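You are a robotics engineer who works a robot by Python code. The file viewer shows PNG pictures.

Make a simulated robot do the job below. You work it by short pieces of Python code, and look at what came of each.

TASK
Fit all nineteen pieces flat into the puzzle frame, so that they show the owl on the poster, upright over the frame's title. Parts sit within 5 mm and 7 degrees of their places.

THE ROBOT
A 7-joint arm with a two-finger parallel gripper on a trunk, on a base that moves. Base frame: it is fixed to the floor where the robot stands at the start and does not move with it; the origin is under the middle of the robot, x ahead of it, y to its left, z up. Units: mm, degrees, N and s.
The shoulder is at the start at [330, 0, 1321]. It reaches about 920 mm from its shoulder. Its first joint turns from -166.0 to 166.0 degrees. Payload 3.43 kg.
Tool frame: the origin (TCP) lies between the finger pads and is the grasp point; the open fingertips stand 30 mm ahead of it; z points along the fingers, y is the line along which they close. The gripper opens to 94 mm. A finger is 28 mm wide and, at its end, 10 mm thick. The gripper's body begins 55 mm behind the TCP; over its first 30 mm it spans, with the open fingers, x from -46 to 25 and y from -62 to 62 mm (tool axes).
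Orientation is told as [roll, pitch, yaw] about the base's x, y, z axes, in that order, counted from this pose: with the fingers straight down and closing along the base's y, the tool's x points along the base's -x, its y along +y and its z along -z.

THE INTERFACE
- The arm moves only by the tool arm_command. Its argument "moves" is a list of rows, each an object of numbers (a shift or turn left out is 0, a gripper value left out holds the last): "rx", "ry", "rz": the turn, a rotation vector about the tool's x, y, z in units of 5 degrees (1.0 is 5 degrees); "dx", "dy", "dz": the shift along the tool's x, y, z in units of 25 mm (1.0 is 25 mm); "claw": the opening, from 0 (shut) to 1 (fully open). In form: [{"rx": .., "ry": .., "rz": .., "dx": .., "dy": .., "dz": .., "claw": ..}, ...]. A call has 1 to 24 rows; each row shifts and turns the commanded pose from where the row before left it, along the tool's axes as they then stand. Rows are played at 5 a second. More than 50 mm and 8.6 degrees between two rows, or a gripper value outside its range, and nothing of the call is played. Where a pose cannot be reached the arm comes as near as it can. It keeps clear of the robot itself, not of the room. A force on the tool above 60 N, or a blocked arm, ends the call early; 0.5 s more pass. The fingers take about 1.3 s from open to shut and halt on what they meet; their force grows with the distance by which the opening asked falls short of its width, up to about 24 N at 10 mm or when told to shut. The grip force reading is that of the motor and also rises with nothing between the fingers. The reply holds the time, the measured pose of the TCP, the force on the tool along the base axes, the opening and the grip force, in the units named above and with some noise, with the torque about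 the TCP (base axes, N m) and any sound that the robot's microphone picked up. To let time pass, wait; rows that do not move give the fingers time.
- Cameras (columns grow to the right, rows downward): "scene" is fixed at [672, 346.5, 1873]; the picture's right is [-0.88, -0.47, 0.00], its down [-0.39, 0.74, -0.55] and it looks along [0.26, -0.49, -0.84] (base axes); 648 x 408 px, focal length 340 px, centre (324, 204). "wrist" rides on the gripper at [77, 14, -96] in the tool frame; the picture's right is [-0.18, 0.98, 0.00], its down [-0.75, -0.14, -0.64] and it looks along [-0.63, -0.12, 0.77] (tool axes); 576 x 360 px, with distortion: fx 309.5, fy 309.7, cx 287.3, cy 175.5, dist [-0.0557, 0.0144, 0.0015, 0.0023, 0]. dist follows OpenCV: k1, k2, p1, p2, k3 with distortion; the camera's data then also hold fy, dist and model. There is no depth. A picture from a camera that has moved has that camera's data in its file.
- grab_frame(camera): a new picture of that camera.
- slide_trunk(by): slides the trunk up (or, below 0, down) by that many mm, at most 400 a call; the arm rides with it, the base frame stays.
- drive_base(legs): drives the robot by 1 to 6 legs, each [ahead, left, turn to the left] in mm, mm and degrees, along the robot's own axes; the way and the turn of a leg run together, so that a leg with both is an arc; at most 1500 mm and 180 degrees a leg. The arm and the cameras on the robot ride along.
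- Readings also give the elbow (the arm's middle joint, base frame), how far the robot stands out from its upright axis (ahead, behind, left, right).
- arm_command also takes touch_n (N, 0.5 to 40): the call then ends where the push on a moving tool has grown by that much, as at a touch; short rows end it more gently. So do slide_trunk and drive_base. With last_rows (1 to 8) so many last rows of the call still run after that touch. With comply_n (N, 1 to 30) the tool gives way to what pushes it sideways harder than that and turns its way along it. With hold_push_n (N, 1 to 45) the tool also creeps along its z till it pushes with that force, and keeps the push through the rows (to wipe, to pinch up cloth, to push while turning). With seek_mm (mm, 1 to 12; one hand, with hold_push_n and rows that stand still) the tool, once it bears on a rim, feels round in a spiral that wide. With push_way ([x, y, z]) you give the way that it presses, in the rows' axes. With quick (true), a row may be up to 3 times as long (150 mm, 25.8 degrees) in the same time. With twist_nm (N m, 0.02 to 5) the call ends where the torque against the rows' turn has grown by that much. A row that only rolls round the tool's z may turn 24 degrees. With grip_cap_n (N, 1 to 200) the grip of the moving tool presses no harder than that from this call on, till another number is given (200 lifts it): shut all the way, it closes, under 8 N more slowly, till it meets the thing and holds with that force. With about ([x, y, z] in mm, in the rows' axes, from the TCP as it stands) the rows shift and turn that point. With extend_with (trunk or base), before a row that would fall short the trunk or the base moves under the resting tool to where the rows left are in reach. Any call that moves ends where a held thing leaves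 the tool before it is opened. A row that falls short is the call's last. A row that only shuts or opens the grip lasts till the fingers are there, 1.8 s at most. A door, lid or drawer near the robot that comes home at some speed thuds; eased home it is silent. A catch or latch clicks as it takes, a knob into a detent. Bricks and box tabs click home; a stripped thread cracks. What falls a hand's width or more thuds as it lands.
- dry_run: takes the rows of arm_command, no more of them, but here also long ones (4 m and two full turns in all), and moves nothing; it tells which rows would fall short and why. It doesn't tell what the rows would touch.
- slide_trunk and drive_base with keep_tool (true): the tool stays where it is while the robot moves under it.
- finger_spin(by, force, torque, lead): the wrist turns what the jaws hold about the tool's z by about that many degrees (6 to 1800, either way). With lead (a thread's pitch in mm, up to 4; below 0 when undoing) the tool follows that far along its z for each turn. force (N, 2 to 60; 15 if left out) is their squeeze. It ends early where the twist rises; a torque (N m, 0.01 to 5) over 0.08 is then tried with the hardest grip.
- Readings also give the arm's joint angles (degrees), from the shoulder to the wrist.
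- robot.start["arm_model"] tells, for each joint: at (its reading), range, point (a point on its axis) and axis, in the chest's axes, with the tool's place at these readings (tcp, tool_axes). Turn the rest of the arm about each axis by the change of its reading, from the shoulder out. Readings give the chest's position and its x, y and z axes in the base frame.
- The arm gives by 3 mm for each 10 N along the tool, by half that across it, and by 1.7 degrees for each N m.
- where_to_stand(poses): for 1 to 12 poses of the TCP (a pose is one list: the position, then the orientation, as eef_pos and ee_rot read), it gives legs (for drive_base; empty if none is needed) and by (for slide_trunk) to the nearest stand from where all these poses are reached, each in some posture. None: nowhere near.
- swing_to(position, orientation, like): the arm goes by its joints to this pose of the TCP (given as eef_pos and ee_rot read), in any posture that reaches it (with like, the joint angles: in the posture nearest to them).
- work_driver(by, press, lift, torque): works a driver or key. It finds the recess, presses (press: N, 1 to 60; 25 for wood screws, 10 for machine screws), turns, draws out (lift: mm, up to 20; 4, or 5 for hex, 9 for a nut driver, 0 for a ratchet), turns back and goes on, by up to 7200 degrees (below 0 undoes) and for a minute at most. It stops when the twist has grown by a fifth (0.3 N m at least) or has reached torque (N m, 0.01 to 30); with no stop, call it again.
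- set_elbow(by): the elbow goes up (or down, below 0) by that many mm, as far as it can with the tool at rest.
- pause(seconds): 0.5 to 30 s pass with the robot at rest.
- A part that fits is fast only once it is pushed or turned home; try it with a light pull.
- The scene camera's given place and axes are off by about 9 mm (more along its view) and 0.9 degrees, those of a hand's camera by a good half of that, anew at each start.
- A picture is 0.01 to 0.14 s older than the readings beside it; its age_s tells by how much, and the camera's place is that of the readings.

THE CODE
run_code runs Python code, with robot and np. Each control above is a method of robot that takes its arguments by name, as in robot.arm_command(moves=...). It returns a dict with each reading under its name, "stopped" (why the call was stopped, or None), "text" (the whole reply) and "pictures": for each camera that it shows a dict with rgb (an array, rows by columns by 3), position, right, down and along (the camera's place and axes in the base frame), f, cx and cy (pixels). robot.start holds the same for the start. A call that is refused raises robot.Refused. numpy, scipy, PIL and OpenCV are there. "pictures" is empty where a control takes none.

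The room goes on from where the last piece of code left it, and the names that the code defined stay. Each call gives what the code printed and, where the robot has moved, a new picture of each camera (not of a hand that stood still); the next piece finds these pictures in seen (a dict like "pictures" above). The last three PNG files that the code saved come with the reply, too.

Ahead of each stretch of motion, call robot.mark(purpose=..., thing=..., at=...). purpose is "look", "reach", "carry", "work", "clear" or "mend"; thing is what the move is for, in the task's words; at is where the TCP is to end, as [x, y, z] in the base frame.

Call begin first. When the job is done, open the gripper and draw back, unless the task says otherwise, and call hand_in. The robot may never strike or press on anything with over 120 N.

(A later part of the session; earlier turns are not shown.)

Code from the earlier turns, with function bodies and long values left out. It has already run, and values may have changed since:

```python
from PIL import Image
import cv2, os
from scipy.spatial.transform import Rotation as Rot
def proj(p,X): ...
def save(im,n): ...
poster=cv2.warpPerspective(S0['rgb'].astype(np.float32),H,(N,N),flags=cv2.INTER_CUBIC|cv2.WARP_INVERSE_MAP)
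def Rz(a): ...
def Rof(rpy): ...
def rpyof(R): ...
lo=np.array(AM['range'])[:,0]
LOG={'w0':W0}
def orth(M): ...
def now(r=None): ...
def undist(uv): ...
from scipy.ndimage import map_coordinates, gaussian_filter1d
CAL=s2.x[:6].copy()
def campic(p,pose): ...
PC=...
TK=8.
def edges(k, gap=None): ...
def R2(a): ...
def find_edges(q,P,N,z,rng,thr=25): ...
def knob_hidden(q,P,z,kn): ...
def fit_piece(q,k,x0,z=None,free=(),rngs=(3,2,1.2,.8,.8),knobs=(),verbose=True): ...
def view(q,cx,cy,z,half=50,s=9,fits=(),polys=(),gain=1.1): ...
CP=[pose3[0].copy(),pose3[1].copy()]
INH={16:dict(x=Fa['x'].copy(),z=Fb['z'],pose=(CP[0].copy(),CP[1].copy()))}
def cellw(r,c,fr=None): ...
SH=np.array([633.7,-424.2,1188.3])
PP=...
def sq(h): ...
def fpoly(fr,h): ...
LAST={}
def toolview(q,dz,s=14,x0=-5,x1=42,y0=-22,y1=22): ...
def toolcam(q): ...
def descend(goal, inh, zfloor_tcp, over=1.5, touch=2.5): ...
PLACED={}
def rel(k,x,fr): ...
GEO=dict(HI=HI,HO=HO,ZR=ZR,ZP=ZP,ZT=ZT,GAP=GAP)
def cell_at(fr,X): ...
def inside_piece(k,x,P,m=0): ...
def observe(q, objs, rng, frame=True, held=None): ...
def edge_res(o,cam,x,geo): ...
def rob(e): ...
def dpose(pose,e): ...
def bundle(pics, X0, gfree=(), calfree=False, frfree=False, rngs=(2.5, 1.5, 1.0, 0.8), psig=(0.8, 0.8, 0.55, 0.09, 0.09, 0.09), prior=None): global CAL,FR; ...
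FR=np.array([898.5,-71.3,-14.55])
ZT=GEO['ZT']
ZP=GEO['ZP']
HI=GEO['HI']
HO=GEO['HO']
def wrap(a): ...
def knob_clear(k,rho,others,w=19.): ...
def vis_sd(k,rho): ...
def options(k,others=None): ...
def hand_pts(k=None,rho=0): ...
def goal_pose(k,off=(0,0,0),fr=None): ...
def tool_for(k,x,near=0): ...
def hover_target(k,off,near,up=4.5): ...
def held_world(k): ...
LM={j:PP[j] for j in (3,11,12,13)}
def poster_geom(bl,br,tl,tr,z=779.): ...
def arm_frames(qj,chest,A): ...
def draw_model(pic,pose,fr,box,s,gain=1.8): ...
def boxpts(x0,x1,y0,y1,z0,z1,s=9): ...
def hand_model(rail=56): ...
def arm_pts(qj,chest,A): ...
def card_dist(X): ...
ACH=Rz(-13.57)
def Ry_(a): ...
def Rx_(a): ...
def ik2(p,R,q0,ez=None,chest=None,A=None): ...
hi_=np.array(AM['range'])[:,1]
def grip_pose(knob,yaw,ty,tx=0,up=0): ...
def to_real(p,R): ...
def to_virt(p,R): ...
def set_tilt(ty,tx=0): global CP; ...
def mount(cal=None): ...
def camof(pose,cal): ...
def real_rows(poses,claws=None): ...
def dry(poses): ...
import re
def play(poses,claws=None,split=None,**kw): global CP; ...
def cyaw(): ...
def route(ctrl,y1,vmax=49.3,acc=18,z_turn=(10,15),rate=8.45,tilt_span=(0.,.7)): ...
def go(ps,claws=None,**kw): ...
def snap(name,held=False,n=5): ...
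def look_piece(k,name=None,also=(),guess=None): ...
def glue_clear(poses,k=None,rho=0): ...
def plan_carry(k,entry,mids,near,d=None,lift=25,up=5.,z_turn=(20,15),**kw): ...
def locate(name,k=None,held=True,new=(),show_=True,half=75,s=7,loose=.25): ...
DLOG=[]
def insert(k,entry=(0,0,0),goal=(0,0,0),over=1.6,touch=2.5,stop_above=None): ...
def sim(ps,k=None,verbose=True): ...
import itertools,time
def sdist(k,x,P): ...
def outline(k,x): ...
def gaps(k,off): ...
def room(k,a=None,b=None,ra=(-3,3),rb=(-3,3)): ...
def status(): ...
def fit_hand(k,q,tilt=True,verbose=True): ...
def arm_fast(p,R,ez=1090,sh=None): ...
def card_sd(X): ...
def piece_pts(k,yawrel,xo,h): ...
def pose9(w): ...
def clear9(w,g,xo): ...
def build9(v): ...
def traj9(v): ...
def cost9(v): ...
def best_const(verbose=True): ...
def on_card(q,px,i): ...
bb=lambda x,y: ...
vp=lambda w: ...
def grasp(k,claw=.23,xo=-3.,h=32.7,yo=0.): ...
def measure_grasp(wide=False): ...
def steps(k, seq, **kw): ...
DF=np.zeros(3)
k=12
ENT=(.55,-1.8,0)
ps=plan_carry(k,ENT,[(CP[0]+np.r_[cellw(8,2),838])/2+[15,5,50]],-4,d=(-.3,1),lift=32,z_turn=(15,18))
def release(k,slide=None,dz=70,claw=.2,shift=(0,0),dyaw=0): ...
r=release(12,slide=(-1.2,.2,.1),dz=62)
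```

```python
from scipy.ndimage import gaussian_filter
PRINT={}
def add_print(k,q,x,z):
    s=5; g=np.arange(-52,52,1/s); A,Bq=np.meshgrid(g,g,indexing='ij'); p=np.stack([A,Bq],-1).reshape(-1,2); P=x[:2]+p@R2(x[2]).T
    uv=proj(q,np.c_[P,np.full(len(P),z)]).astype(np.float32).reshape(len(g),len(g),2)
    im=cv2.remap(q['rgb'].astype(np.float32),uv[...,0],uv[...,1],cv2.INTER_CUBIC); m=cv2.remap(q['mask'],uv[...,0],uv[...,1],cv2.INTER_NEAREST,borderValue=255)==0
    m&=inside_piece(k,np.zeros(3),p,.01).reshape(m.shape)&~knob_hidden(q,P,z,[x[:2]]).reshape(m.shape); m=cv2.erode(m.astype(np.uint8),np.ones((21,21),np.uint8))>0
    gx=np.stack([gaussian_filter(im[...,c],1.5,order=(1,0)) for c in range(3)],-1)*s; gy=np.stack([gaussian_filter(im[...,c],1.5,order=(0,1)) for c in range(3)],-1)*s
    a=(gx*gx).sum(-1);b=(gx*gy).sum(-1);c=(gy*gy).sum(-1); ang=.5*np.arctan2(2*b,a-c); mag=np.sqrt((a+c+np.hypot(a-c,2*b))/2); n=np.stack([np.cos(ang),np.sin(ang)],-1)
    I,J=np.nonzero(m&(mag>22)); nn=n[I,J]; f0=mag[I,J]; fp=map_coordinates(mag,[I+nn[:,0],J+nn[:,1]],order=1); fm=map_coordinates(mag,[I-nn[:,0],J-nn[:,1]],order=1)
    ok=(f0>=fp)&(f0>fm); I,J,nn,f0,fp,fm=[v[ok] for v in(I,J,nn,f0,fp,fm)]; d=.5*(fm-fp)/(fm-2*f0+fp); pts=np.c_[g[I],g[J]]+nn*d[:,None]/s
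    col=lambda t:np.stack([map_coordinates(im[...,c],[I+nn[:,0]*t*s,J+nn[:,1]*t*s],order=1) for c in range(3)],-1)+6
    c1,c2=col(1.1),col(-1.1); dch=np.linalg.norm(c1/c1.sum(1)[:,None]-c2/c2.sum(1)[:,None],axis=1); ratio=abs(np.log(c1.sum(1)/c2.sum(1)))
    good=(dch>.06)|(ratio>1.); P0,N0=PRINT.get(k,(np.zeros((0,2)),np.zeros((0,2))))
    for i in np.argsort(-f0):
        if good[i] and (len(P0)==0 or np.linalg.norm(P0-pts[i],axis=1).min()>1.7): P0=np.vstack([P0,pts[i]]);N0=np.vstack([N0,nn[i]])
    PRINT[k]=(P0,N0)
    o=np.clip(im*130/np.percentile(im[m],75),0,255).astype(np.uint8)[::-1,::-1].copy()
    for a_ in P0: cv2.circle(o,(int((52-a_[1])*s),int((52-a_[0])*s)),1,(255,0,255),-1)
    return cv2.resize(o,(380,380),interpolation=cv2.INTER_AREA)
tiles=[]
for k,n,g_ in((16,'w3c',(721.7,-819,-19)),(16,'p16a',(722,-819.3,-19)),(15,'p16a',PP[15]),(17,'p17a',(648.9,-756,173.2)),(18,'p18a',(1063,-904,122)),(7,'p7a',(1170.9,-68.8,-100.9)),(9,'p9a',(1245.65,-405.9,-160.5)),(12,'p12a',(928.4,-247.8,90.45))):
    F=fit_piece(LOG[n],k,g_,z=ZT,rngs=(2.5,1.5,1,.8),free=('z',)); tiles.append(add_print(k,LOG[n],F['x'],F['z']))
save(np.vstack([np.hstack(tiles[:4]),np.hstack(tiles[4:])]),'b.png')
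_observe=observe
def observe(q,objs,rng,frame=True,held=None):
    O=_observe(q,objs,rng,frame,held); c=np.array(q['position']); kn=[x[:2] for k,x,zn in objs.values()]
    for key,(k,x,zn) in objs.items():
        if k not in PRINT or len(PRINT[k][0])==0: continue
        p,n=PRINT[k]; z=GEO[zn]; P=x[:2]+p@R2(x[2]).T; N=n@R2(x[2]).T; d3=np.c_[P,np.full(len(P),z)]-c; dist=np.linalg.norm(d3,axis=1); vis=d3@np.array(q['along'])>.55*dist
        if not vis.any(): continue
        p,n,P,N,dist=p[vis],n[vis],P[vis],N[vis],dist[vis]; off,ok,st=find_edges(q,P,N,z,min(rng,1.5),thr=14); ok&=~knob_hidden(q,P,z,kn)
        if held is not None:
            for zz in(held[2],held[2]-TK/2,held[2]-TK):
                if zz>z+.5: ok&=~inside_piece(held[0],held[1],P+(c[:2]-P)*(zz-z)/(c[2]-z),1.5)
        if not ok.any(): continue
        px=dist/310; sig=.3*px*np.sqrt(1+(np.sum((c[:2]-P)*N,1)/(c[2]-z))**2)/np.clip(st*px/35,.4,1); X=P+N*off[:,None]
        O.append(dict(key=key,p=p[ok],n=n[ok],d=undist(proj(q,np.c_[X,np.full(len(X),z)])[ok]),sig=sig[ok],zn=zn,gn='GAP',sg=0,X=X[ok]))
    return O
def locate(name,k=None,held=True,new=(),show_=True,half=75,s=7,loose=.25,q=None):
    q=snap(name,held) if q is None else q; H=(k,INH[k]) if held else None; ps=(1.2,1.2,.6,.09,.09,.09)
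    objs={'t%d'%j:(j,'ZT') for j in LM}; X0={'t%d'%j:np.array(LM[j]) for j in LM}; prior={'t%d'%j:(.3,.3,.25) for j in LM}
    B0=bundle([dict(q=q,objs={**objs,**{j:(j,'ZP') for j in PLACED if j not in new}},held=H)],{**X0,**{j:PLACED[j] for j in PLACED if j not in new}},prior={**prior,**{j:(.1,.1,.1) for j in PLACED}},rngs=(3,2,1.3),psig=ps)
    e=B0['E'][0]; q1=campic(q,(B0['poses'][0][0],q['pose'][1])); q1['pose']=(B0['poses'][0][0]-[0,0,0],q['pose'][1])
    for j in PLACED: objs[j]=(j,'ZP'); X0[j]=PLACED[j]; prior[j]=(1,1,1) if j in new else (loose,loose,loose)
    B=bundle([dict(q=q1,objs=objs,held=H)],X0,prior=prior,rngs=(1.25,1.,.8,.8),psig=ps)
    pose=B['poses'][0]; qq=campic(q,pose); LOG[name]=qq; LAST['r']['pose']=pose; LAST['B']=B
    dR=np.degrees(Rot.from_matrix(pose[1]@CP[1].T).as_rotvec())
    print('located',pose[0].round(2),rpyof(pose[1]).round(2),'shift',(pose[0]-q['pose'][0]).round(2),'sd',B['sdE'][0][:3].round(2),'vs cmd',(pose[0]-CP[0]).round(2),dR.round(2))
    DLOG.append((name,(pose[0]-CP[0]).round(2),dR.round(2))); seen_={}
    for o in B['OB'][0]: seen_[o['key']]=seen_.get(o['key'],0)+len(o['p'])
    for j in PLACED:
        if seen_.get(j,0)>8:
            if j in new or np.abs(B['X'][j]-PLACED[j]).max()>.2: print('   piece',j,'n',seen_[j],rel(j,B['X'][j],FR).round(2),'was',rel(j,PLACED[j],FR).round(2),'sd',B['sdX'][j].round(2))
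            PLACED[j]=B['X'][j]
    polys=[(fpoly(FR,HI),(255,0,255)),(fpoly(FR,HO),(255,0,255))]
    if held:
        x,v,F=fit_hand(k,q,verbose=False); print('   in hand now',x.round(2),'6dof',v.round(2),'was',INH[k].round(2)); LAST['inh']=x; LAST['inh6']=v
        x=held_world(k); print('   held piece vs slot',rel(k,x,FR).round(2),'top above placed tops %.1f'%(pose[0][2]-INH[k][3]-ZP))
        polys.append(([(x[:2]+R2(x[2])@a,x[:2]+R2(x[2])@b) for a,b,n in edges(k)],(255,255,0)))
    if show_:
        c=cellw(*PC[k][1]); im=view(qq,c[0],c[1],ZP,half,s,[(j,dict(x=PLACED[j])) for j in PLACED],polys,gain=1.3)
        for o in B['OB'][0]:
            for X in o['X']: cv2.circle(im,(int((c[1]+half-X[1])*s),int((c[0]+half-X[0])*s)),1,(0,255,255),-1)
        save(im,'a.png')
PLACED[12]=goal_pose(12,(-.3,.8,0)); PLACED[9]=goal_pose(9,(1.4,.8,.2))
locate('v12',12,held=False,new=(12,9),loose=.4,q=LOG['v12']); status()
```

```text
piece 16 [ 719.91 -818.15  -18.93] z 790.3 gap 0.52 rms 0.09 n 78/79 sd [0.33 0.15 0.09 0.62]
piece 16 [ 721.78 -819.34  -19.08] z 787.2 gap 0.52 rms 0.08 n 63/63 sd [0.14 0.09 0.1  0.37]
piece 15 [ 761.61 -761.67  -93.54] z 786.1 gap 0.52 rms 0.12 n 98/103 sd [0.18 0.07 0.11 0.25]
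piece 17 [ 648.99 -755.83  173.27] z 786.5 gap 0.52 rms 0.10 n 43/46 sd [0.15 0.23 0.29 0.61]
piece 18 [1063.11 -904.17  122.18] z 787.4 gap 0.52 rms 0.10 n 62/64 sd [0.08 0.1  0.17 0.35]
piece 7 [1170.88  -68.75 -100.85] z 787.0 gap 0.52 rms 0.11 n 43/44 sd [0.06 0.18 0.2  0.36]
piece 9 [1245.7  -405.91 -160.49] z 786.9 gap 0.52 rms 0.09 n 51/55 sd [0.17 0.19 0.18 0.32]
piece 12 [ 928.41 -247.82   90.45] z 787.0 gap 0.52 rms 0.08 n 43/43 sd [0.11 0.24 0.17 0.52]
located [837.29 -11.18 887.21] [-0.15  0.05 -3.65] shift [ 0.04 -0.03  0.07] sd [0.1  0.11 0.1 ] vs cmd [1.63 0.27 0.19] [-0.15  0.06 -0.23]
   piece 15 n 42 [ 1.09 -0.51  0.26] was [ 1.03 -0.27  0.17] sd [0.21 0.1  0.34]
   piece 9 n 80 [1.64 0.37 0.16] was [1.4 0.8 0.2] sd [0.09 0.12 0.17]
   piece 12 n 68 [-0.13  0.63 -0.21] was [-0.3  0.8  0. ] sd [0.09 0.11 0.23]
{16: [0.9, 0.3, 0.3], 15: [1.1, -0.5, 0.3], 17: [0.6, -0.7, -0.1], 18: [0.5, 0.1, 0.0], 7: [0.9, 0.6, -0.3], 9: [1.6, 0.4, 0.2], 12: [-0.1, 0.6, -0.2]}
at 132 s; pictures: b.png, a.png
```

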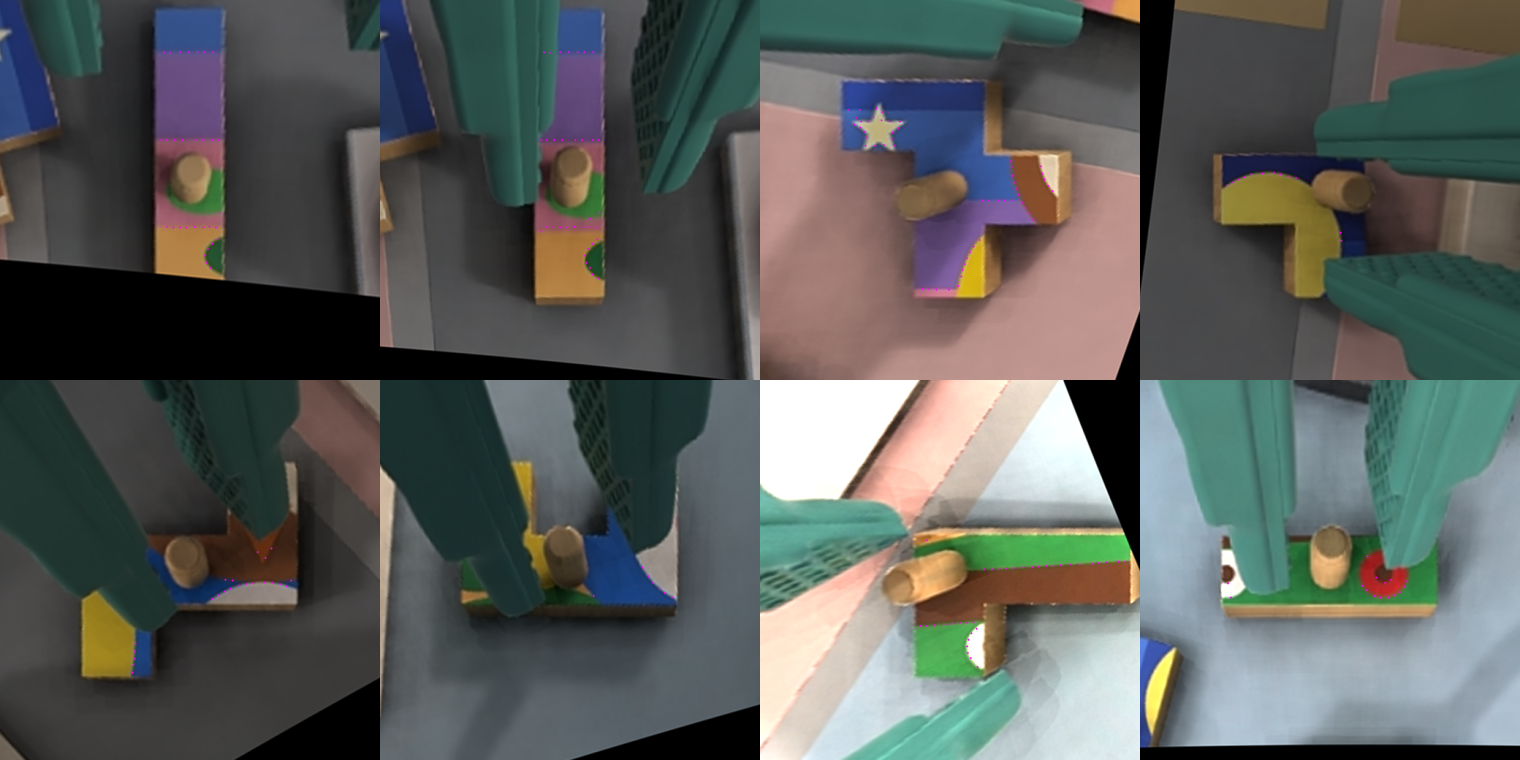

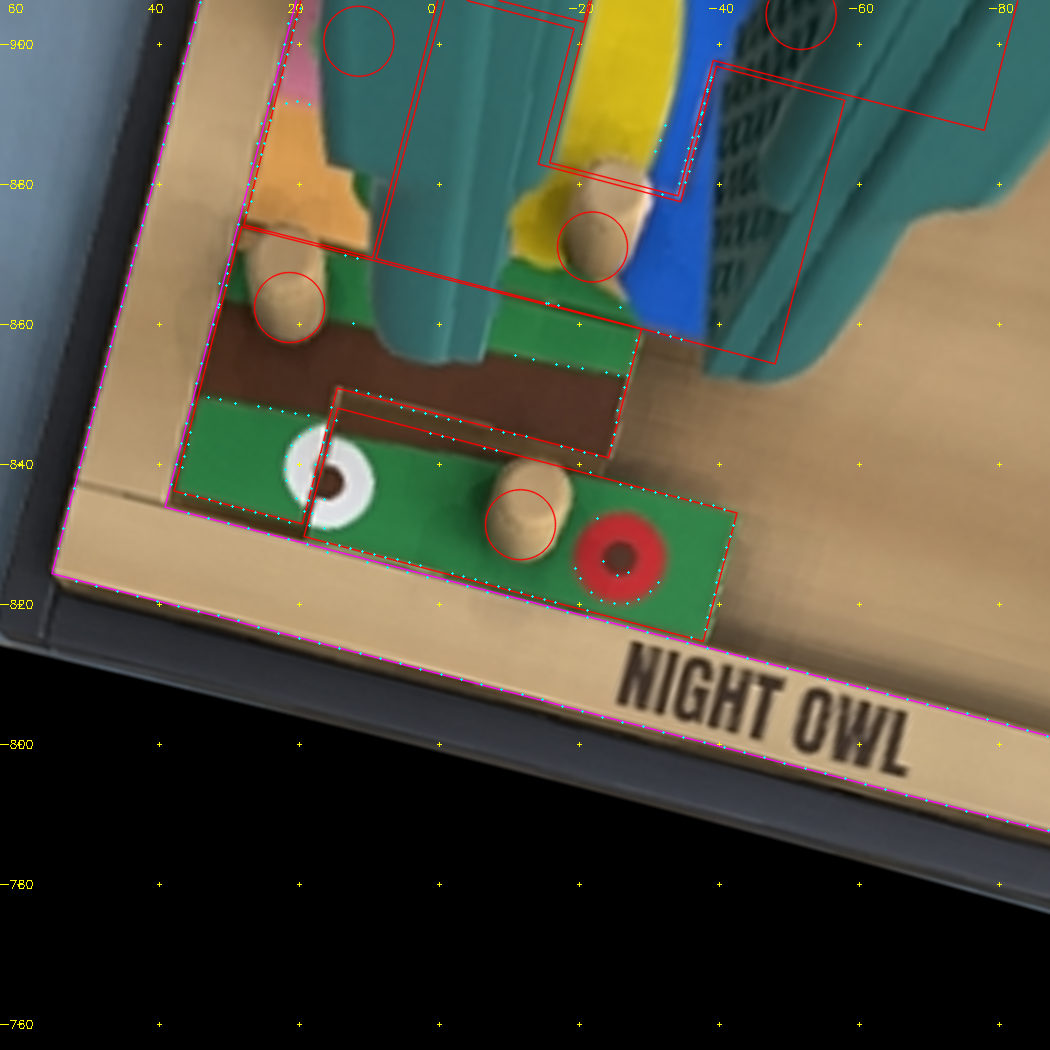

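```python
del PRINT[16]; F=fit_piece(LOG['p16a'],16,(721.8,-819.3,-19.1),z=787.2,rngs=(1,.8)); add_print(16,LOG['p16a'],F['x'],787.2)
def realpic(n):
    q=LOG[n]; X=q.get('X',[np.zeros(3),np.eye(3),0]); p,R=q['pose']; q2=dict(q); q2['pose']=(p+R@X[0],R@X[1]); q2['mask']=q['mask']; return q2
gp=goal_pose
X0={'15':gp(15,(1,-.1,.25)),'16a':gp(16,(-.8,.1,-.2)),'17':gp(17,(.8,-.7,0)),'18a':gp(18,(-.55,-.1,.1)),'18b':gp(18,(.45,.1,.1)),'7':gp(7,(1.2,.3,-.3)),'16b':gp(16,(.9,.6,.1)),'9':gp(9,(1.4,.7,.2)),'12':gp(12,(-.1,.6,-.2)),'t3':PP[3],'7b':gp(7,(1.1,.4,-.3))}
def ob(*ks): return {s_:(int(re.sub('[a-z]','',s_)),'ZT' if s_[0]=='t' else 'ZP') for s_ in ks}
pics=[dict(q=realpic('f1'),objs=ob('t3'),held=(16,(-.4,-.3,-4.3,33.2))),dict(q=realpic('v15'),objs=ob('15','16a','t3')),dict(q=realpic('v17'),objs=ob('17')),dict(q=realpic('v18'),objs=ob('15','16a','17','18a','t3')),
 dict(q=realpic('h7'),objs=ob('16a','17','18a','t3'),held=(7,INH[7])),dict(q=realpic('v7'),objs=ob('15','16a','17','18b','7','t3')),dict(q=realpic('v9'),objs=ob('15','16b','7b','9','t3')),dict(q=realpic('v12'),objs=ob('15','16b','17','18b','7b','9','12','t3'))]
for n in('h9','i9'):
    q=realpic(n); q['mask']=q['mask'].copy(); q['mask'][:135,245:350]=255; pics.append(dict(q=q,objs=ob('15','16a','18b','7','t3')))
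q=realpic('h18'); q['mask']=q['mask'].copy(); q['mask'][70:175,195:375]=255; pics.append(dict(q=q,objs=ob('15','16a','17','t3')))
old=(dict(GEO),CAL.copy(),FR.copy()); t0=time.time()
B=bundle(pics,X0,gfree=('HI','HO','ZP','GAP','ZT'),calfree=True,frfree=True,rngs=(1.2,.9,.8),psig=(.8,.8,.6,.12,.12,.12))
print(time.time()-t0,{a:round(float(b),2) for a,b in GEO.items()},CAL.round(2),FR.round(2)); print(B['sdG'].round(2)); print(B['E'].round(2))
print({k:rel(int(re.sub('[a-z]','',k)),v,FR).round(2).tolist() for k,v in B['X'].items() if k[0]!='t'},B['X']['t3'].round(2))
```

```text
piece 16 [ 721.79 -819.34  -19.08] z 787.2 gap 0.52 rms 0.08 n 63/63 sd [0.07 0.04 0.1 ]
17.630699634552002 {'HI': 90.48, 'HO': 103.77, 'ZR': 792.46, 'ZP': 792.56, 'ZT': 787.41, 'GAP': 0.61, 'ZH': -33.18} [-4.19  3.23  0.47 -0.52  0.11 -0.28] [898.8  -71.07 -14.51]
[0.08 0.09 0.06 0.02 0.11 0.17 0.16 0.23 0.04 0.06 0.06 0.09 0.08 0.26 0.26 0.08]
[[-0.03  0.4  -0.15 -0.03  0.04 -0.02]
 [ 0.18  0.03  0.06 -0.02  0.05  0.01]
 [-0.12 -0.28 -0.08 -0.05  0.01 -0.07]
 [ 0.04  0.1   0.02 -0.03 -0.01 -0.01]
 [ 0.06 -0.11  0.04  0.04 -0.02  0.01]
 [-0.08 -0.07  0.05  0.01 -0.05  0.  ]
 [ 0.08 -0.14  0.22  0.03  0.01  0.02]
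 [-0.03 -0.03  0.07  0.01 -0.04  0.02]
 [-0.04  0.1   0.02 -0.04 -0.01  0.04]
 [-0.12 -0.03 -0.05  0.02 -0.04  0.02]
 [ 0.09  0.07 -0.05 -0.06  0.03  0.01]]
{'15': [0.89, -0.26, 0.14], '16a': [-0.91, -0.0, -0.33], '17': [0.58, -0.46, -0.31], '18a': [-0.73, -0.0, 0.1], '18b': [0.25, 0.01, -0.18], '7': [1.22, 0.1, -0.09], '16b': [1.29, 0.52, -0.07], '9': [1.39, 0.28, 0.08], '12': [-0.36, 0.68, -0.13], '7b': [0.97, 0.12, 0.09]} [937.4   98.4  -99.43]
at 132 s; pictures: none, as the robot has not moved
```

```python
GEO.update(GAP=.58,ZT=787.3,ZP=792.5); GAP=.58; ZT=787.3; ZP=792.5; HI=GEO['HI']; HO=GEO['HO']
for j,o in {15:(.9,-.26,.14),16:(1.1,.5,-.05),17:(.6,-.5,-.2),18:(.25,0,-.15),7:(1.05,.1,0),9:(1.39,.3,.08),12:(-.3,.68,-.13)}.items(): PLACED[j]=goal_pose(j,o)
PP[3]=tuple(B['X']['t3']); LM={3:PP[3]}
_gaps=gaps
def gaps(k,off): return {j:round(float(v-(.18 if j=='wall' else .36)),3) for j,v in _gaps(k,off).items()}
_look=look_piece
def look_piece(k,**kw):
    _look(k,**kw); t=add_print(k,LOG['p%da'%k],LAST['pk'],ZT); LM.pop(k,None)
    cs,(kr,kc)=PC[k]; s=380/104; M=np.float32([[5/s,0,(kc*20+10-52)*5],[0,5/s,(kr*20+10-52)*5]]); ref=np.clip(cv2.warpAffine(poster,M,(380,380),flags=cv2.INTER_LINEAR|cv2.WARP_INVERSE_MAP)*1.4,0,255).astype(np.uint8)
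    for a,b,n in edges(k): cv2.line(ref,(int((52-a[1])*s),int((52-a[0])*s)),(int((52-b[1])*s),int((52-b[0])*s)),(255,255,255),1)
    a=np.array(Image.open('a.png').resize((760,760))); save(np.hstack([a,np.vstack([t,ref])]),'a.png')
def reach(k,yaw,thing,up=32,mid=None,**kw):
    pre=np.r_[np.array(PP[k][:2])-R2(yaw)@[-3,0],ZT+55]-DF*[1,1,0]; m=(CP[0]+pre)/2; m[2]=max(CP[0][2],pre[2]+up)+4
    ps=route([CP[0]]+([m] if mid is None else list(mid))+[pre+[0,0,up],pre],yaw,z_turn=(0,12),**kw); dry(ps); o=sim(ps,verbose=False); print('min clearances',o.min(0)[:5].round(),'ik',o[:,5].max().round(1),'q7',o[-1,6].round())
    robot.mark(purpose='reach',thing=thing,at=list(np.r_[PP[k][:2],ZT+32.7])); return ps
DF=np.array([1.,0,0])
ps=reach(6,-5,'cross-shaped puzzle piece with the feet'); r=go(ps,[.23]*len(ps)); look_piece(6)
```

```text
8 rows, max step 48.6 mm 0.30 deg: every row is in reach
min clearances [133. 187. 410.  33. 225.] ik 0.0 q7 96.0
t 134.2 at [1089.2  -22.4  842.4] [-0.02 -0.04 -5.1 ] meas-cmd [1.6 0.6 0.1] [-0.02 -0.04 -0.1 ] F [0.3, 0.7, 0.4] w 21.0 0.0 q [-21.0, 83.3, -104.7, 82.1, 85.1, -74.6, 96.1] el [994.0, -342.0, 1138.0]
   >> joints allow a turn about the tool's z of: [80.0, -260.0]
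piece 6 [1085.62  -22.58  -23.74] z 787.3 gap 0.58 rms 0.14 n 74/81 sd [0.07 0.05 0.15]
piece at [1085.66  -22.64  -23.96] dz 0.34 offset [-3.52 -0.28] above 55.4 rho 18.86
at 134 s; pictures: scene, wrist, a.png
```

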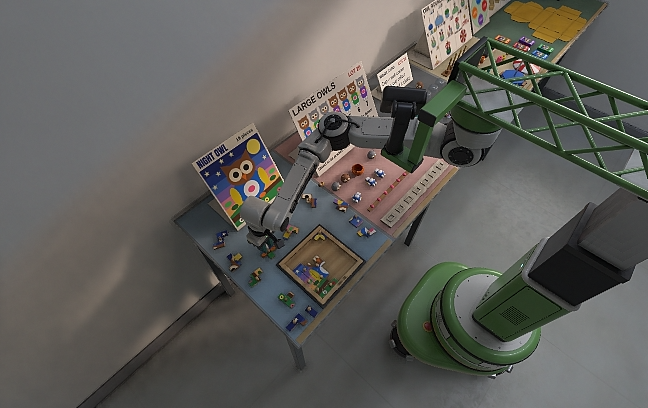

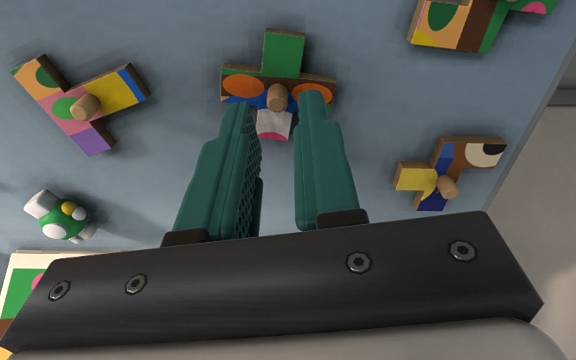

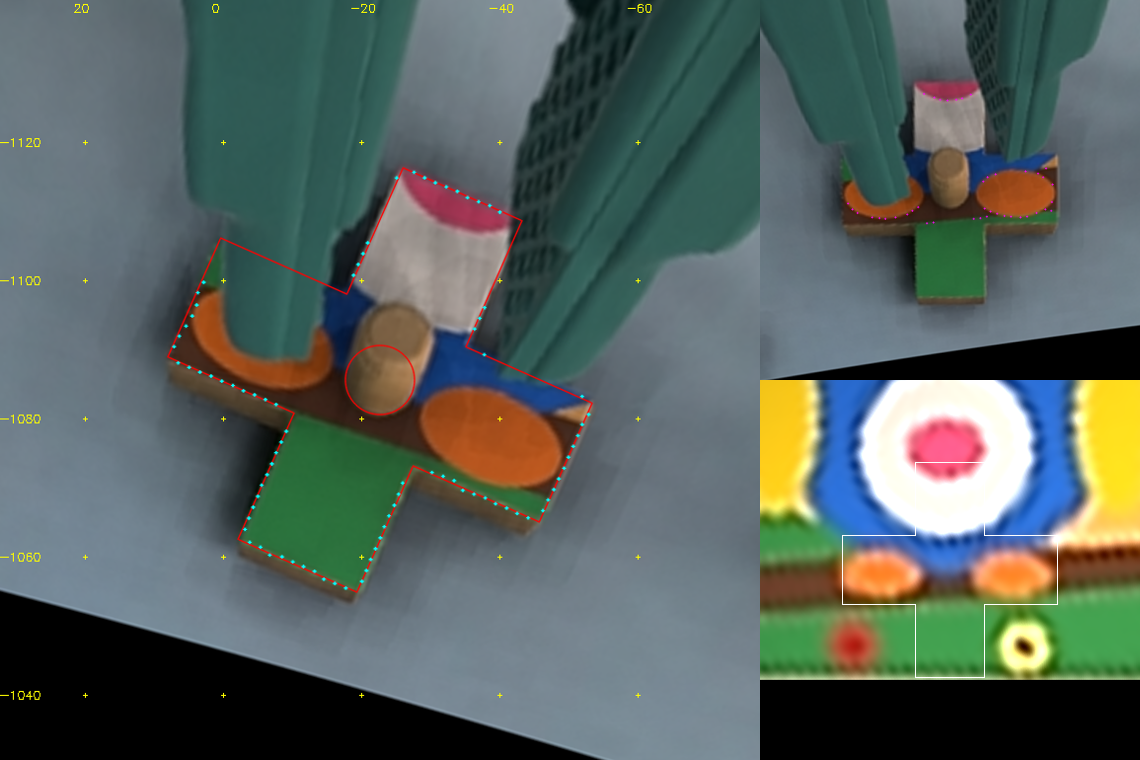

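```python
q=LOG['p6a']; fits=[]
for j,g_ in((8,PP[8]),(1,PP[1])):
    F=fit_piece(q,j,g_,z=ZT,rngs=(5,4,3,2,1.2,.8)); fits.append((j,F)); PP[j]=tuple(F['x'])
save(np.hstack([view(q,1068,-122,ZT,55,5,fits),view(q,1170,65,ZT,55,5,fits),view(q,1066,80,ZT,55,5,fits)]),'b.png')
r=grasp(6,xo=-4)
def carry(k,ENT,d,thing,near,up=3.4,rise=48,mids=None,**kw):
    hv,_=hover_target(k,ENT,near); m=(CP[0]+hv)/2; m[2]=hv[2]+rise
    ps=plan_carry(k,ENT,[m] if mids is None else mids,near,d=d,lift=34,up=up,z_turn=(15,18),**kw); dry(ps); o=sim(ps,k,verbose=False); print('min clearances',o.min(0)[:5].round(),'ik',o[:,5].max().round(1),'q7',o[-1,6].round(),'yaw',round(LAST['y1']))
    robot.mark(purpose='carry',thing=thing,at=list(LAST['hv']-[0,0,11.4])); return ps
k=6; ENT=room(6,b=-1.6)
ps=carry(6,ENT,(-.2,1),'cross-shaped puzzle piece with the feet',5)
if abs(INH[k][1])<.6 and 8.3<r['gripper_width']<9.8:
    r=go(ps,split=LAST['split']); locate('h6',6)
```

```text
piece 8 [1062.67 -121.84    3.87] z 787.3 gap 0.58 rms 0.12 n 99/109 sd [0.05 0.04 0.12]
piece 1 [1172.65   64.18  -16.82] z 787.3 gap 0.58 rms 0.12 n 65/72 sd [0.05 0.06 0.13]
t 136.4 at [1090.7  -22.8  819.1] [-0.05 -0.   -5.31] meas-cmd [ 2.7  0.8 -0.4] [-0.05  0.   -0.31] F [-0.2, -0.2, -0.2] w 9.1 24.2 q [-21.6, 80.9, -105.4, 80.0, 83.5, -73.4, 95.5] el [988.0, -339.0, 1122.0]
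   >> mean force: [0.19, -0.47, -0.11]
   >> joints allow a turn about the tool's z of: [80.0, -260.0]
piece 6 [ -3.7    0.03 -17.94] z -32.4 gap 0.58 rms 0.09 n 62/64 sd [0.05 0.06 0.14]
in hand [ -3.7    0.03 -17.94  32.37] expected yaw -18.86 heights [32.7  31.82 32.49]
best entry [ 0.62 -1.6   0.6 ] gap 1.36 {'wall': 1.41, 7: 1.36, 9: 2.62, 12: 1.44}
12 rows, max step 43.0 mm 2.15 deg: every row is in reach
min clearances [119. 175. 389.  12. 214.] ik 0.0 q7 130.0 yaw 4
t 139.1 at [845.  -57.5 836. ] [-0.14  0.2   3.89] meas-cmd [ 1.4  0.8 -0.2] [-0.15  0.19 -0.14] F [0.6, -0.7, -0.3] w 9.1 24.2 q [-18.9, 82.6, -111.7, 125.1, 71.3, -76.9, 130.1] el [995.0, -356.0, 1128.0]
   >> joints allow a turn about the tool's z of: [60.0, -300.0]
located [845.37 -58.33 836.55] [-0.2   0.18  3.83] shift [ 0.4  -0.82  0.51] sd [0.05 0.11 0.05] vs cmd [ 1.81 -0.02  0.32] [-0.21  0.16 -0.2 ]
   in hand now [ -3.74   0.04 -17.91] 6dof [ -3.75   0.03 -18.01  32.36  -0.26   0.02] was [ -3.7    0.03 -17.94  32.37]
   held piece vs slot [ 1.5  -2.32  0.4 ] top above placed tops 11.7
at 139 s; pictures: scene, wrist, b.png, a.png
```

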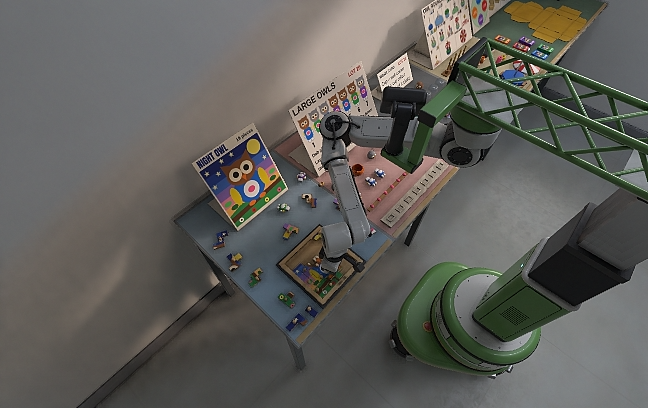

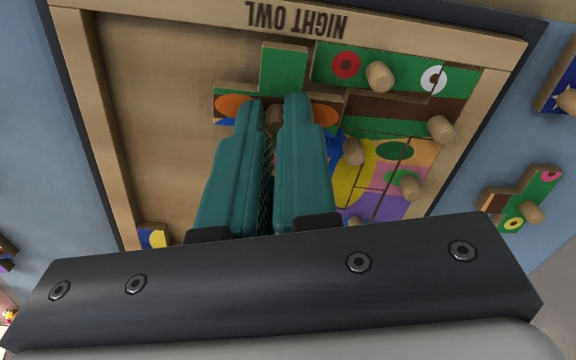

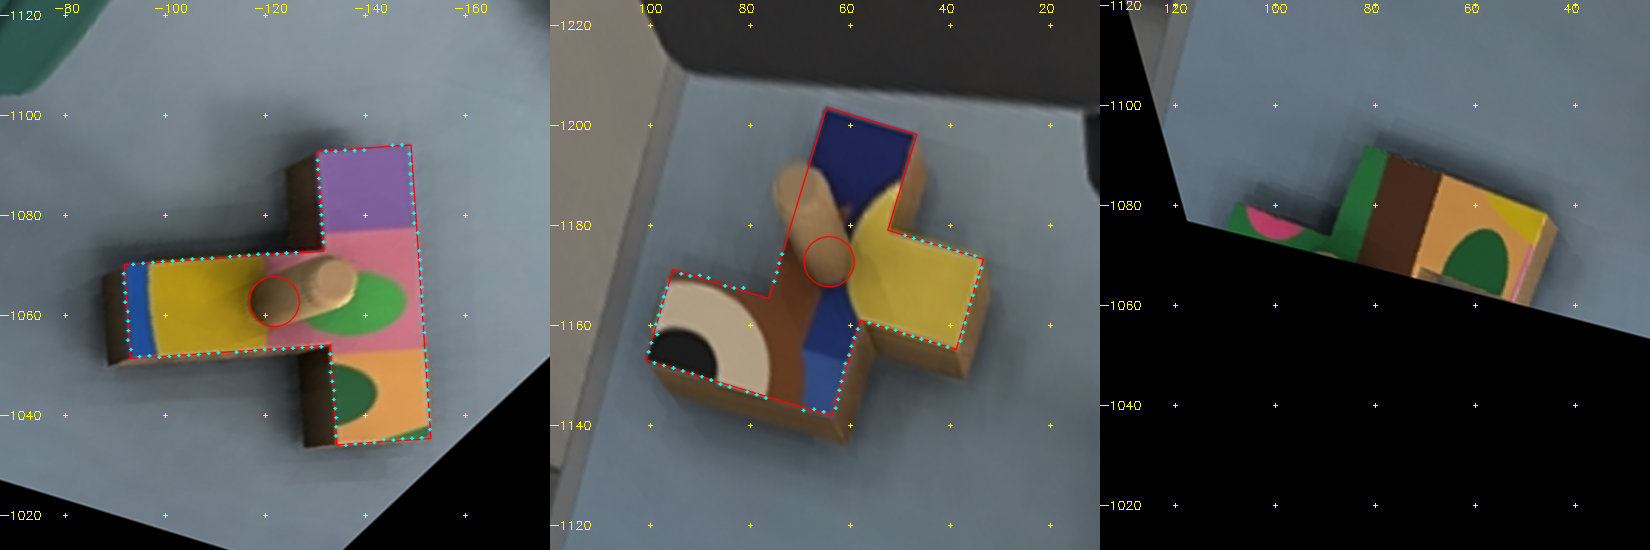

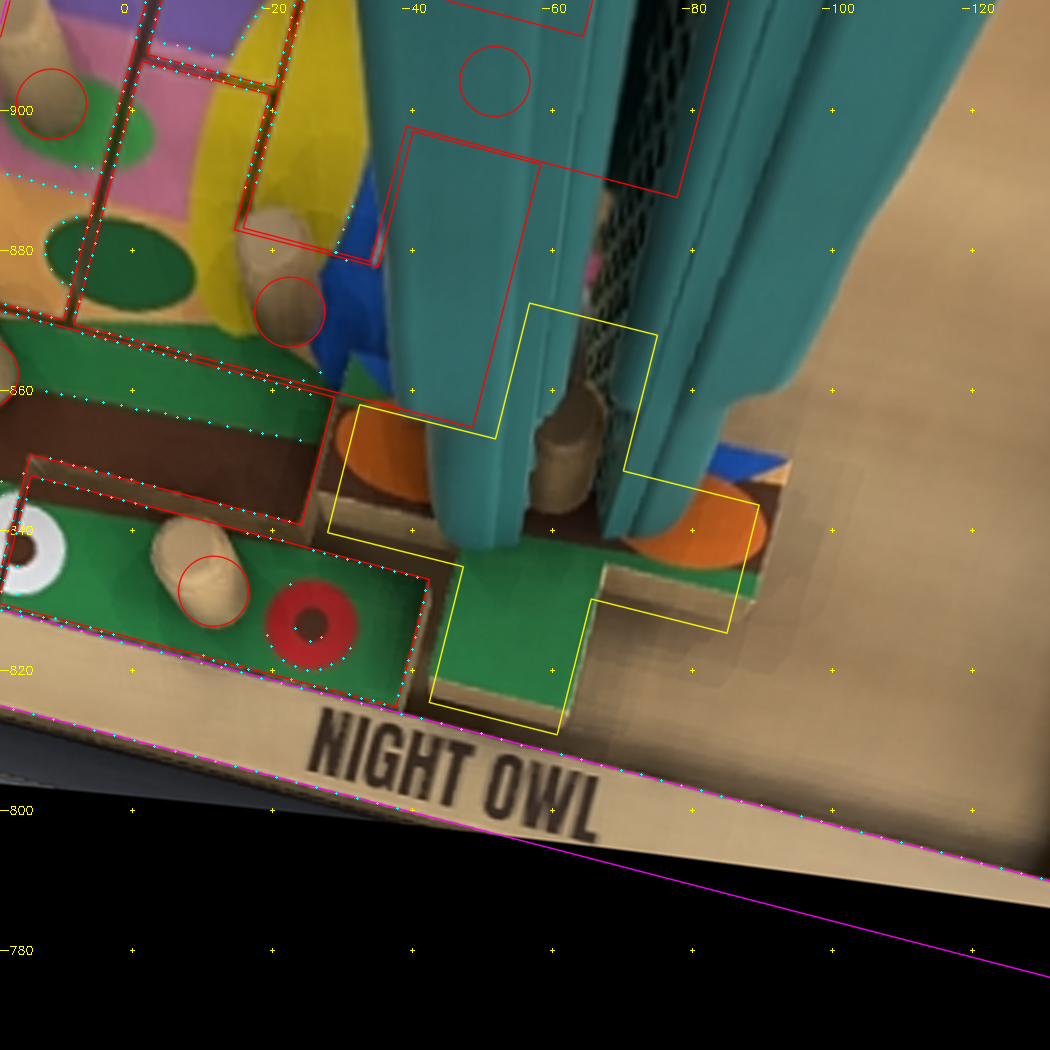

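```python
r=insert(6,(0.55,-1.3,0.2),(0.1,0.5,0)); locate('d6',6)
```

```text
correction [-1.    0.87] -0.2 above entry 3.3
t 141.8 at [845.7 -53.7 824. ] [-0.07  0.11  3.38] meas-cmd [2.8 1.7 1. ] [-0.07  0.1  -0.25] F [-0.4, -0.2, 1.1] w 9.1 23.6 q [-19.5, 81.2, -112.6, 123.6, 69.9, -76.6, 130.2] el [992.0, -350.0, 1116.0]
   >> joints allow a turn about the tool's z of: [60.0, -290.0]
STOPPED stopped in row 10: the force on the tool changed by as much as was asked; the commanded po (of 10)
located [844.87 -55.06 824.33] [-0.12  0.14  3.34] shift [-0.8  -1.36  0.35] sd [0.04 0.1  0.05] vs cmd [2.04 0.32 0.35] [-0.13  0.13 -0.29]
   in hand now [ -3.77   0.06 -17.94] 6dof [ -3.82   0.07 -18.    32.22  -0.35  -1.14] was [ -3.7    0.03 -17.94  32.37]
   held piece vs slot [ 0.19  0.8  -0.09] top above placed tops -0.5
at 142 s; pictures: scene, wrist, a.png
```

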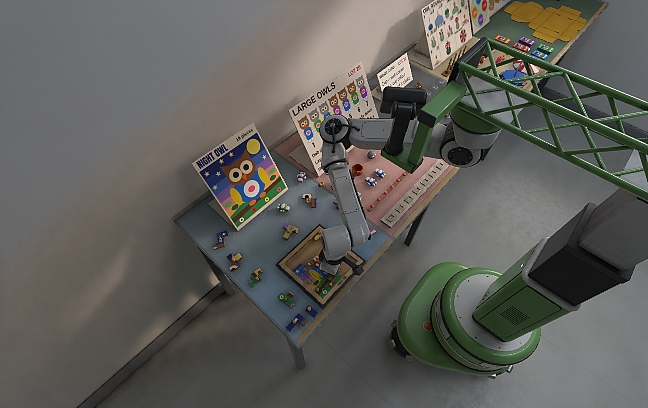

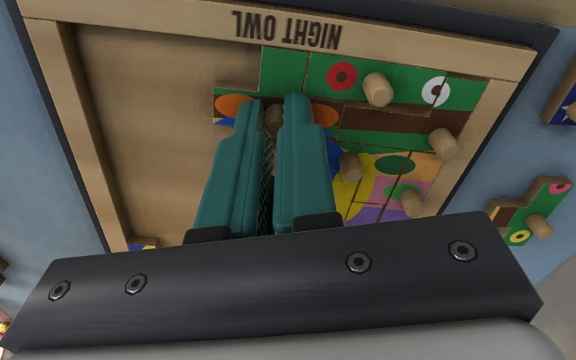

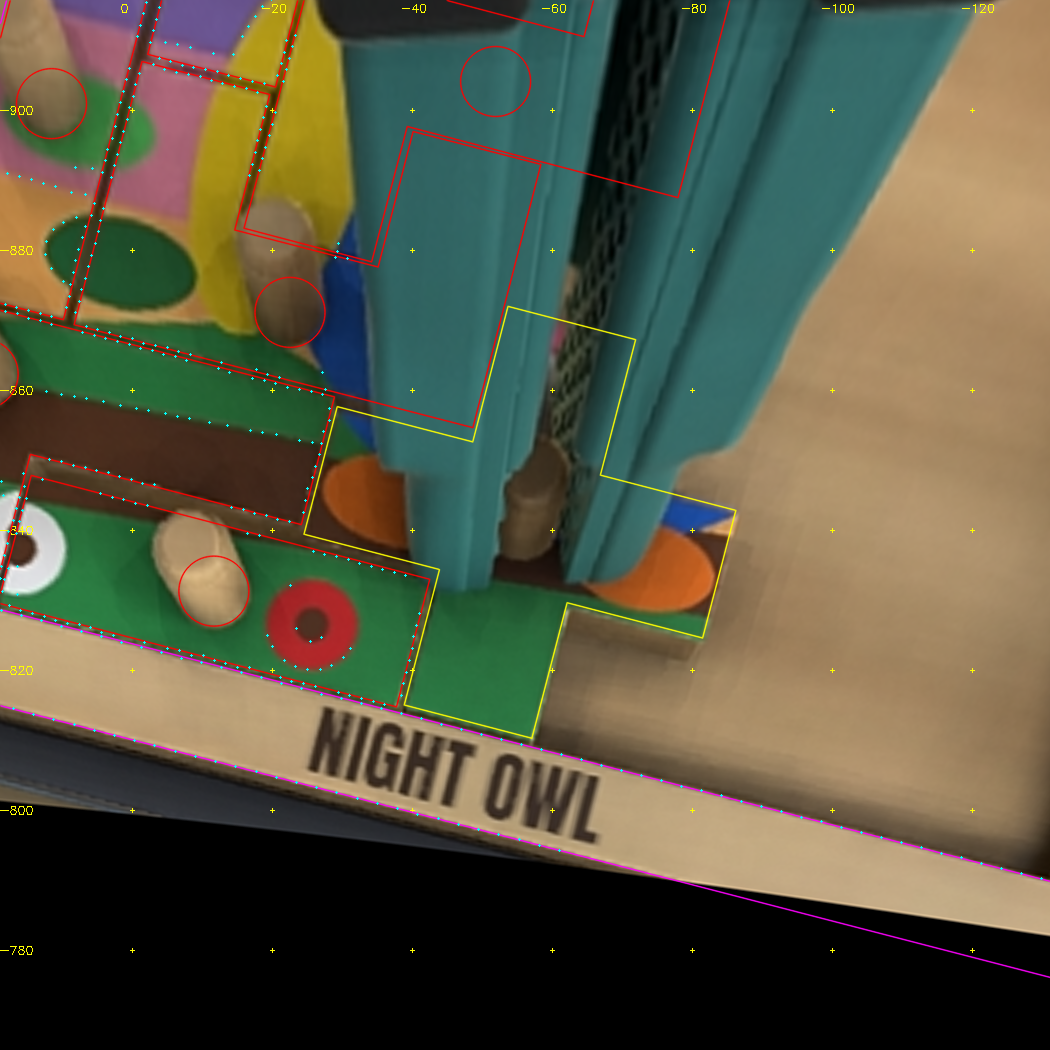

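View /tmp

```text
4.0K	/tmp
```

```python
x=held_world(6); p=CP[0].copy()
robot.mark(purpose='clear',thing='puzzle piece just placed',at=list(p+[0,0,58]))
r=play([(p,CP[1]),(p+[0,0,3],CP[1])],[.2,.2]); PLACED[6]=x
r2=robot.slide_trunk(by=55)
print(r2['text']); print([k for k in r2])
```

```text
t 143.1 at [845.5 -53.9 827.3] [-0.1   0.11  3.34] meas-cmd [2.7 1.5 0.4] [-0.1   0.11 -0.29] F [-0.4, -0.2, -0.6] w 19.0 0.0 q [-19.4, 81.4, -112.2, 123.7, 70.2, -76.8, 130.2] el [990.0, -352.0, 1119.0]
   >> joints allow a turn about the tool's z of: [60.0, -300.0]
time: 144.4
eef_pos: [845.6, -54.0, 882.4]
ee_rot: [-0.1, 0.2, 3.3]
contact_force: [0.5, -0.6, -0.2]
torque: [-0.04, 0.0, -0.01]
gripper_width: 19.0
gripper_force: 0.1
joint angles: [-19.4, 81.7, -112.0, 123.9, 70.6, -76.8, 130.2]
elbow: [992.1, -351.9, 1178.1]
trunk travel left (down, up): [-440.0, 170.0]
robot x, y, heading: [315.1, -348.3, -13.5]
stands out: [733.0, 450.0, 463.0, 341.0]
chest position: [633.3, -424.2, 1241.6]
chest axes: [[0.9721, -0.2347, -0.0002], [0.2347, 0.9721, -0.0001], [0.0002, 0.0001, 1.0]]
['stopped', 'text', 'time', 'eef_pos', 'ee_rot', 'contact_force', 'torque', 'gripper_width', 'gripper_force', 'joint angles', 'elbow', 'trunk travel left (down, up)', 'robot x, y, heading', 'stands out', 'chest position', 'chest axes', 'pictures']
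at 144 s; pictures: scene, wrist
```

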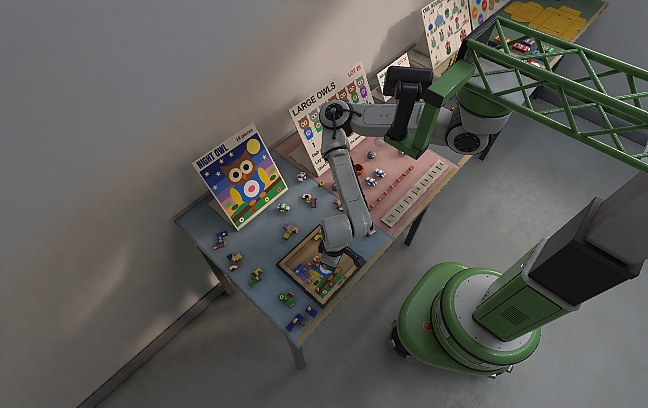

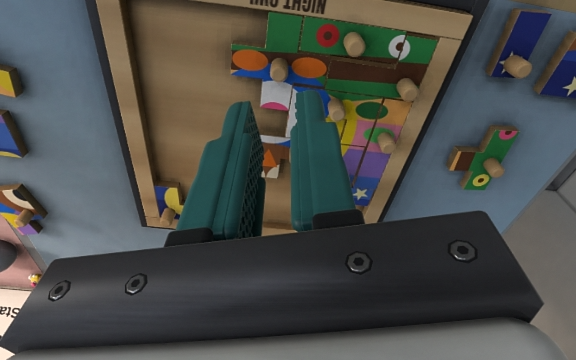

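```python
def adopt(r,shift=None):
    global CP,SH,ACH
    SH=np.array(r['chest position'],float); ACH=np.array(r['chest axes'],float).T
    pc,Rc=now(r); pm,Rm=to_virt((pc+np.array(r['eef_pos']))/2,orth(Rc+Rof(r['ee_rot']))); r['pose']=(pm,Rm); LAST['r']=r
    CP=[CP[0]+shift,CP[1]] if shift is not None else [pm.copy(),Rm.copy()]
    print('pose',pm.round(1),rpyof(Rm).round(2),'SH',SH,'q',r['joint angles'],'elbow',r['elbow'])
print(SH,ACH.round(3))
adopt(r2,np.array([0,0,55.])); print(ACH.round(3))
locate('v6',6,held=False,new=(6,),loose=.4); status()
```

```text
[ 633.7 -424.2 1188.3] [[ 0.972  0.235  0.   ]
 [-0.235  0.972 -0.   ]
 [-0.     0.     1.   ]]
pose [845.7 -55.  881.7] [-0.1   0.14  3.36] SH [ 633.3 -424.2 1241.6] q [-19.4, 81.7, -112.0, 123.9, 70.6, -76.8, 130.2] elbow [992.1, -351.9, 1178.1]
[[ 0.972  0.235  0.   ]
 [-0.235  0.972  0.   ]
 [-0.    -0.     1.   ]]
located [845.62 -54.72 882.15] [-0.13  0.11  3.4 ] shift [-0.07  0.26  0.45] sd [0.11 0.15 0.07] vs cmd [2.79 0.65 0.17] [-0.14  0.1  -0.23]
   piece 6 n 152 [-0.13  0.72 -0.72] was [ 0.19  0.8  -0.09] sd [0.09 0.09 0.11]
{16: [1.3, 0.5, -0.0], 15: [0.9, -0.4, 0.1], 17: [0.4, -0.6, -0.1], 18: [0.4, 0.1, -0.1], 7: [1.0, 0.0, 0.0], 9: [1.5, 0.2, -0.1], 12: [-0.2, 0.6, -0.1], 6: [-0.1, 0.7, -0.7]}
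at 144 s; pictures: a.png
```

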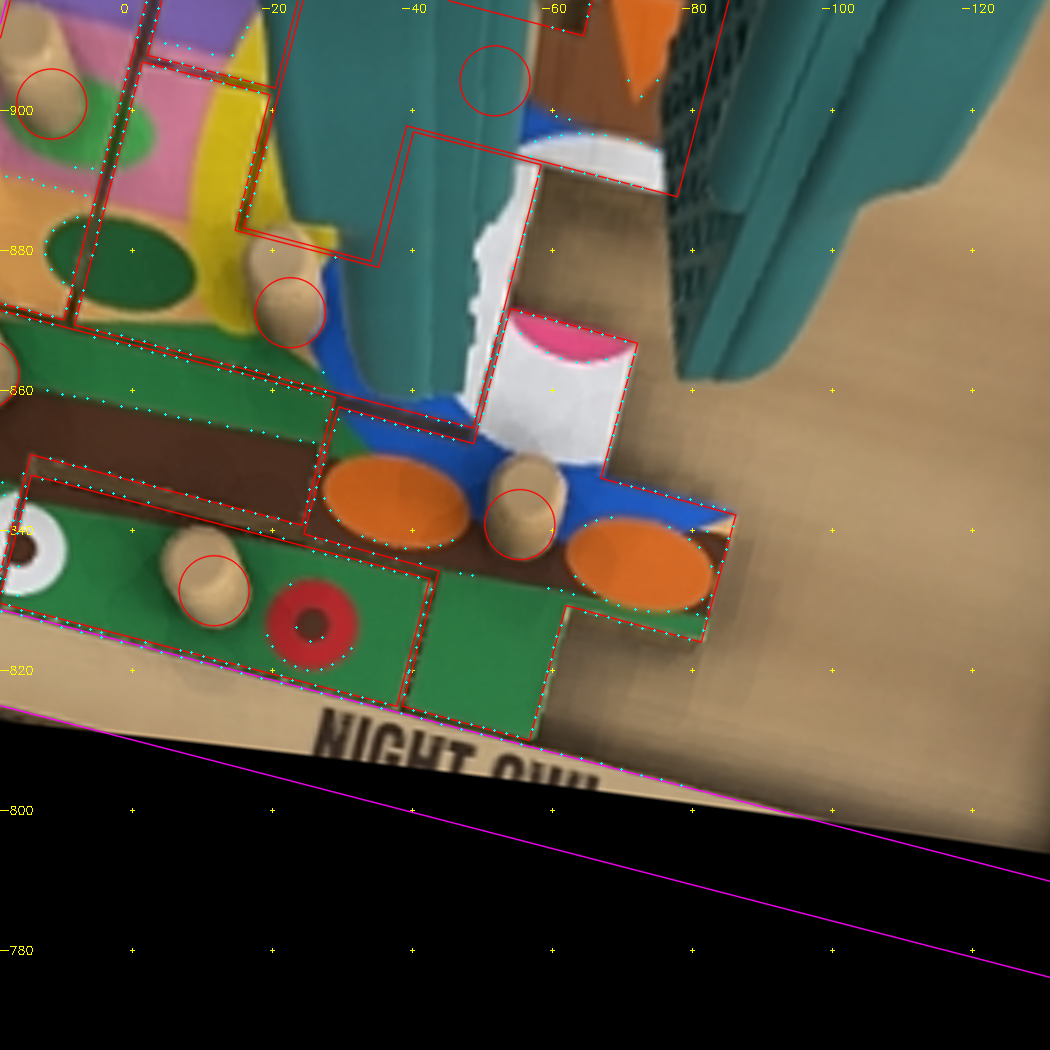

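```python
qj=np.array(LAST['r']['joint angles']); pr,Rr=to_real(*CP); d=np.r_[R2(-13.55)@[-181,553],0]
for a in np.linspace(0,1,13):
    ch=SH+d*a; qj,e=ik2(pr,Rr,qj,chest=ch); A=arm_pts(qj,ch,ACH); print(round(a,2),ch.round(),qj.round(),round(e,1),'card',card_dist(A).min().round(),'low',(A[:,2].min()-779).round())
print(lo,hi_)
options(14)
```

```text
0.0 [ 633. -424. 1242.] [ -19.   82. -112.  124.   70.  -77.  131.] 0.0 card 203.0 low 265.0
0.08 [ 629. -376. 1242.] [ -12.   82. -115.  132.   67.  -77.  131.] 0.0 card 204.0 low 265.0
0.17 [ 626. -328. 1242.] [  -5.   84. -119.  138.   63.  -76.  131.] 0.0 card 210.0 low 265.0
0.25 [ 622. -279. 1242.] [   3.   85. -123.  143.   60.  -75.  129.] 0.0 card 224.0 low 265.0
0.33 [ 618. -231. 1242.] [  27.   51. -115.  147.   49. -110.  104.] 0.0 card 236.0 low 127.0
0.42 [ 614. -183. 1242.] [  41.   45. -118.  147.   44. -115.   91.] 15.6 card 276.0 low 97.0
0.5 [ 610. -134. 1242.] [  53.   44. -121.  147.   42. -115.   79.] 26.9 card 320.0 low 92.0
0.58 [ 606.  -86. 1242.] [  66.   43. -122.  147.   41. -115.   67.] 31.9 card 372.0 low 90.0
0.67 [ 602.  -38. 1242.] [  77.   44. -122.  147.   42. -115.   56.] 30.1 card 391.0 low 91.0
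0.75 [ 599.   11. 1242.] [  86.   44. -119.  147.   43. -115.   46.] 21.7 card 398.0 low 95.0
0.83 [ 595.   59. 1242.] [  93.   45. -116.  147.   45. -115.   37.] 7.2 card 414.0 low 99.0
0.92 [ 591.  107. 1242.] [  96.   48. -112.  145.   49. -112.   31.] 0.0 card 421.0 low 114.0
1.0 [ 587.  156. 1242.] [  98.   50. -107.  140.   52. -110.   23.] 0.0 card 422.0 low 125.0
[-164.  -66. -147.    2. -164. -115. -172.] [164. 124. 147. 147. 164. 115. 172.]
piece 14 yaw 156 turn -171
  [-180 pick -24 place 165 clr 17 sd 0.17] [-165 pick -9 place -179 clr 16 sd 0.31] [-150 pick 6 place -164 clr 16 sd 0.70] [-135 pick 21 place -149 clr 18 sd 0.58] [-120 pick 36 place -134 clr 20 sd 0.53] [-105 pick 51 place -119 clr 20 sd 0.33] [-90 pick 66 place -104 clr 17 sd 0.26] [-75 pick 81 place -89 clr 16 sd 0.20] [-60 pick 96 place -74 clr 16 sd 0.11] [-45 pick 111 place -59 clr 18 sd 0.11] [-30 pick 126 place -44 clr 20 sd 0.11] [-15 pick 141 place -29 clr 20 sd 0.10] [0 pick 156 place -14 clr 17 sd 0.11] [15 pick 171 place 0 clr 16 sd 0.11] [30 pick -174 place 15 clr 16 sd 0.12] [45 pick -159 place 30 clr 18 sd 0.17] [60 pick -144 place 45 clr 20 sd 0.23] [75 pick -129 place 60 clr 20 sd 0.24] [90 pick -114 place 75 clr 17 sd 0.25] [105 pick -99 place 90 clr 16 sd 0.26] [120 pick -84 place 105 clr 16 sd 0.31] [135 pick -69 place 120 clr 18 sd 0.48] [150 pick -54 place 135 clr 20 sd 0.68] [165 pick -39 place 150 clr 20 sd 0.20]
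at 144 s; pictures: none, as the robot has not moved
```

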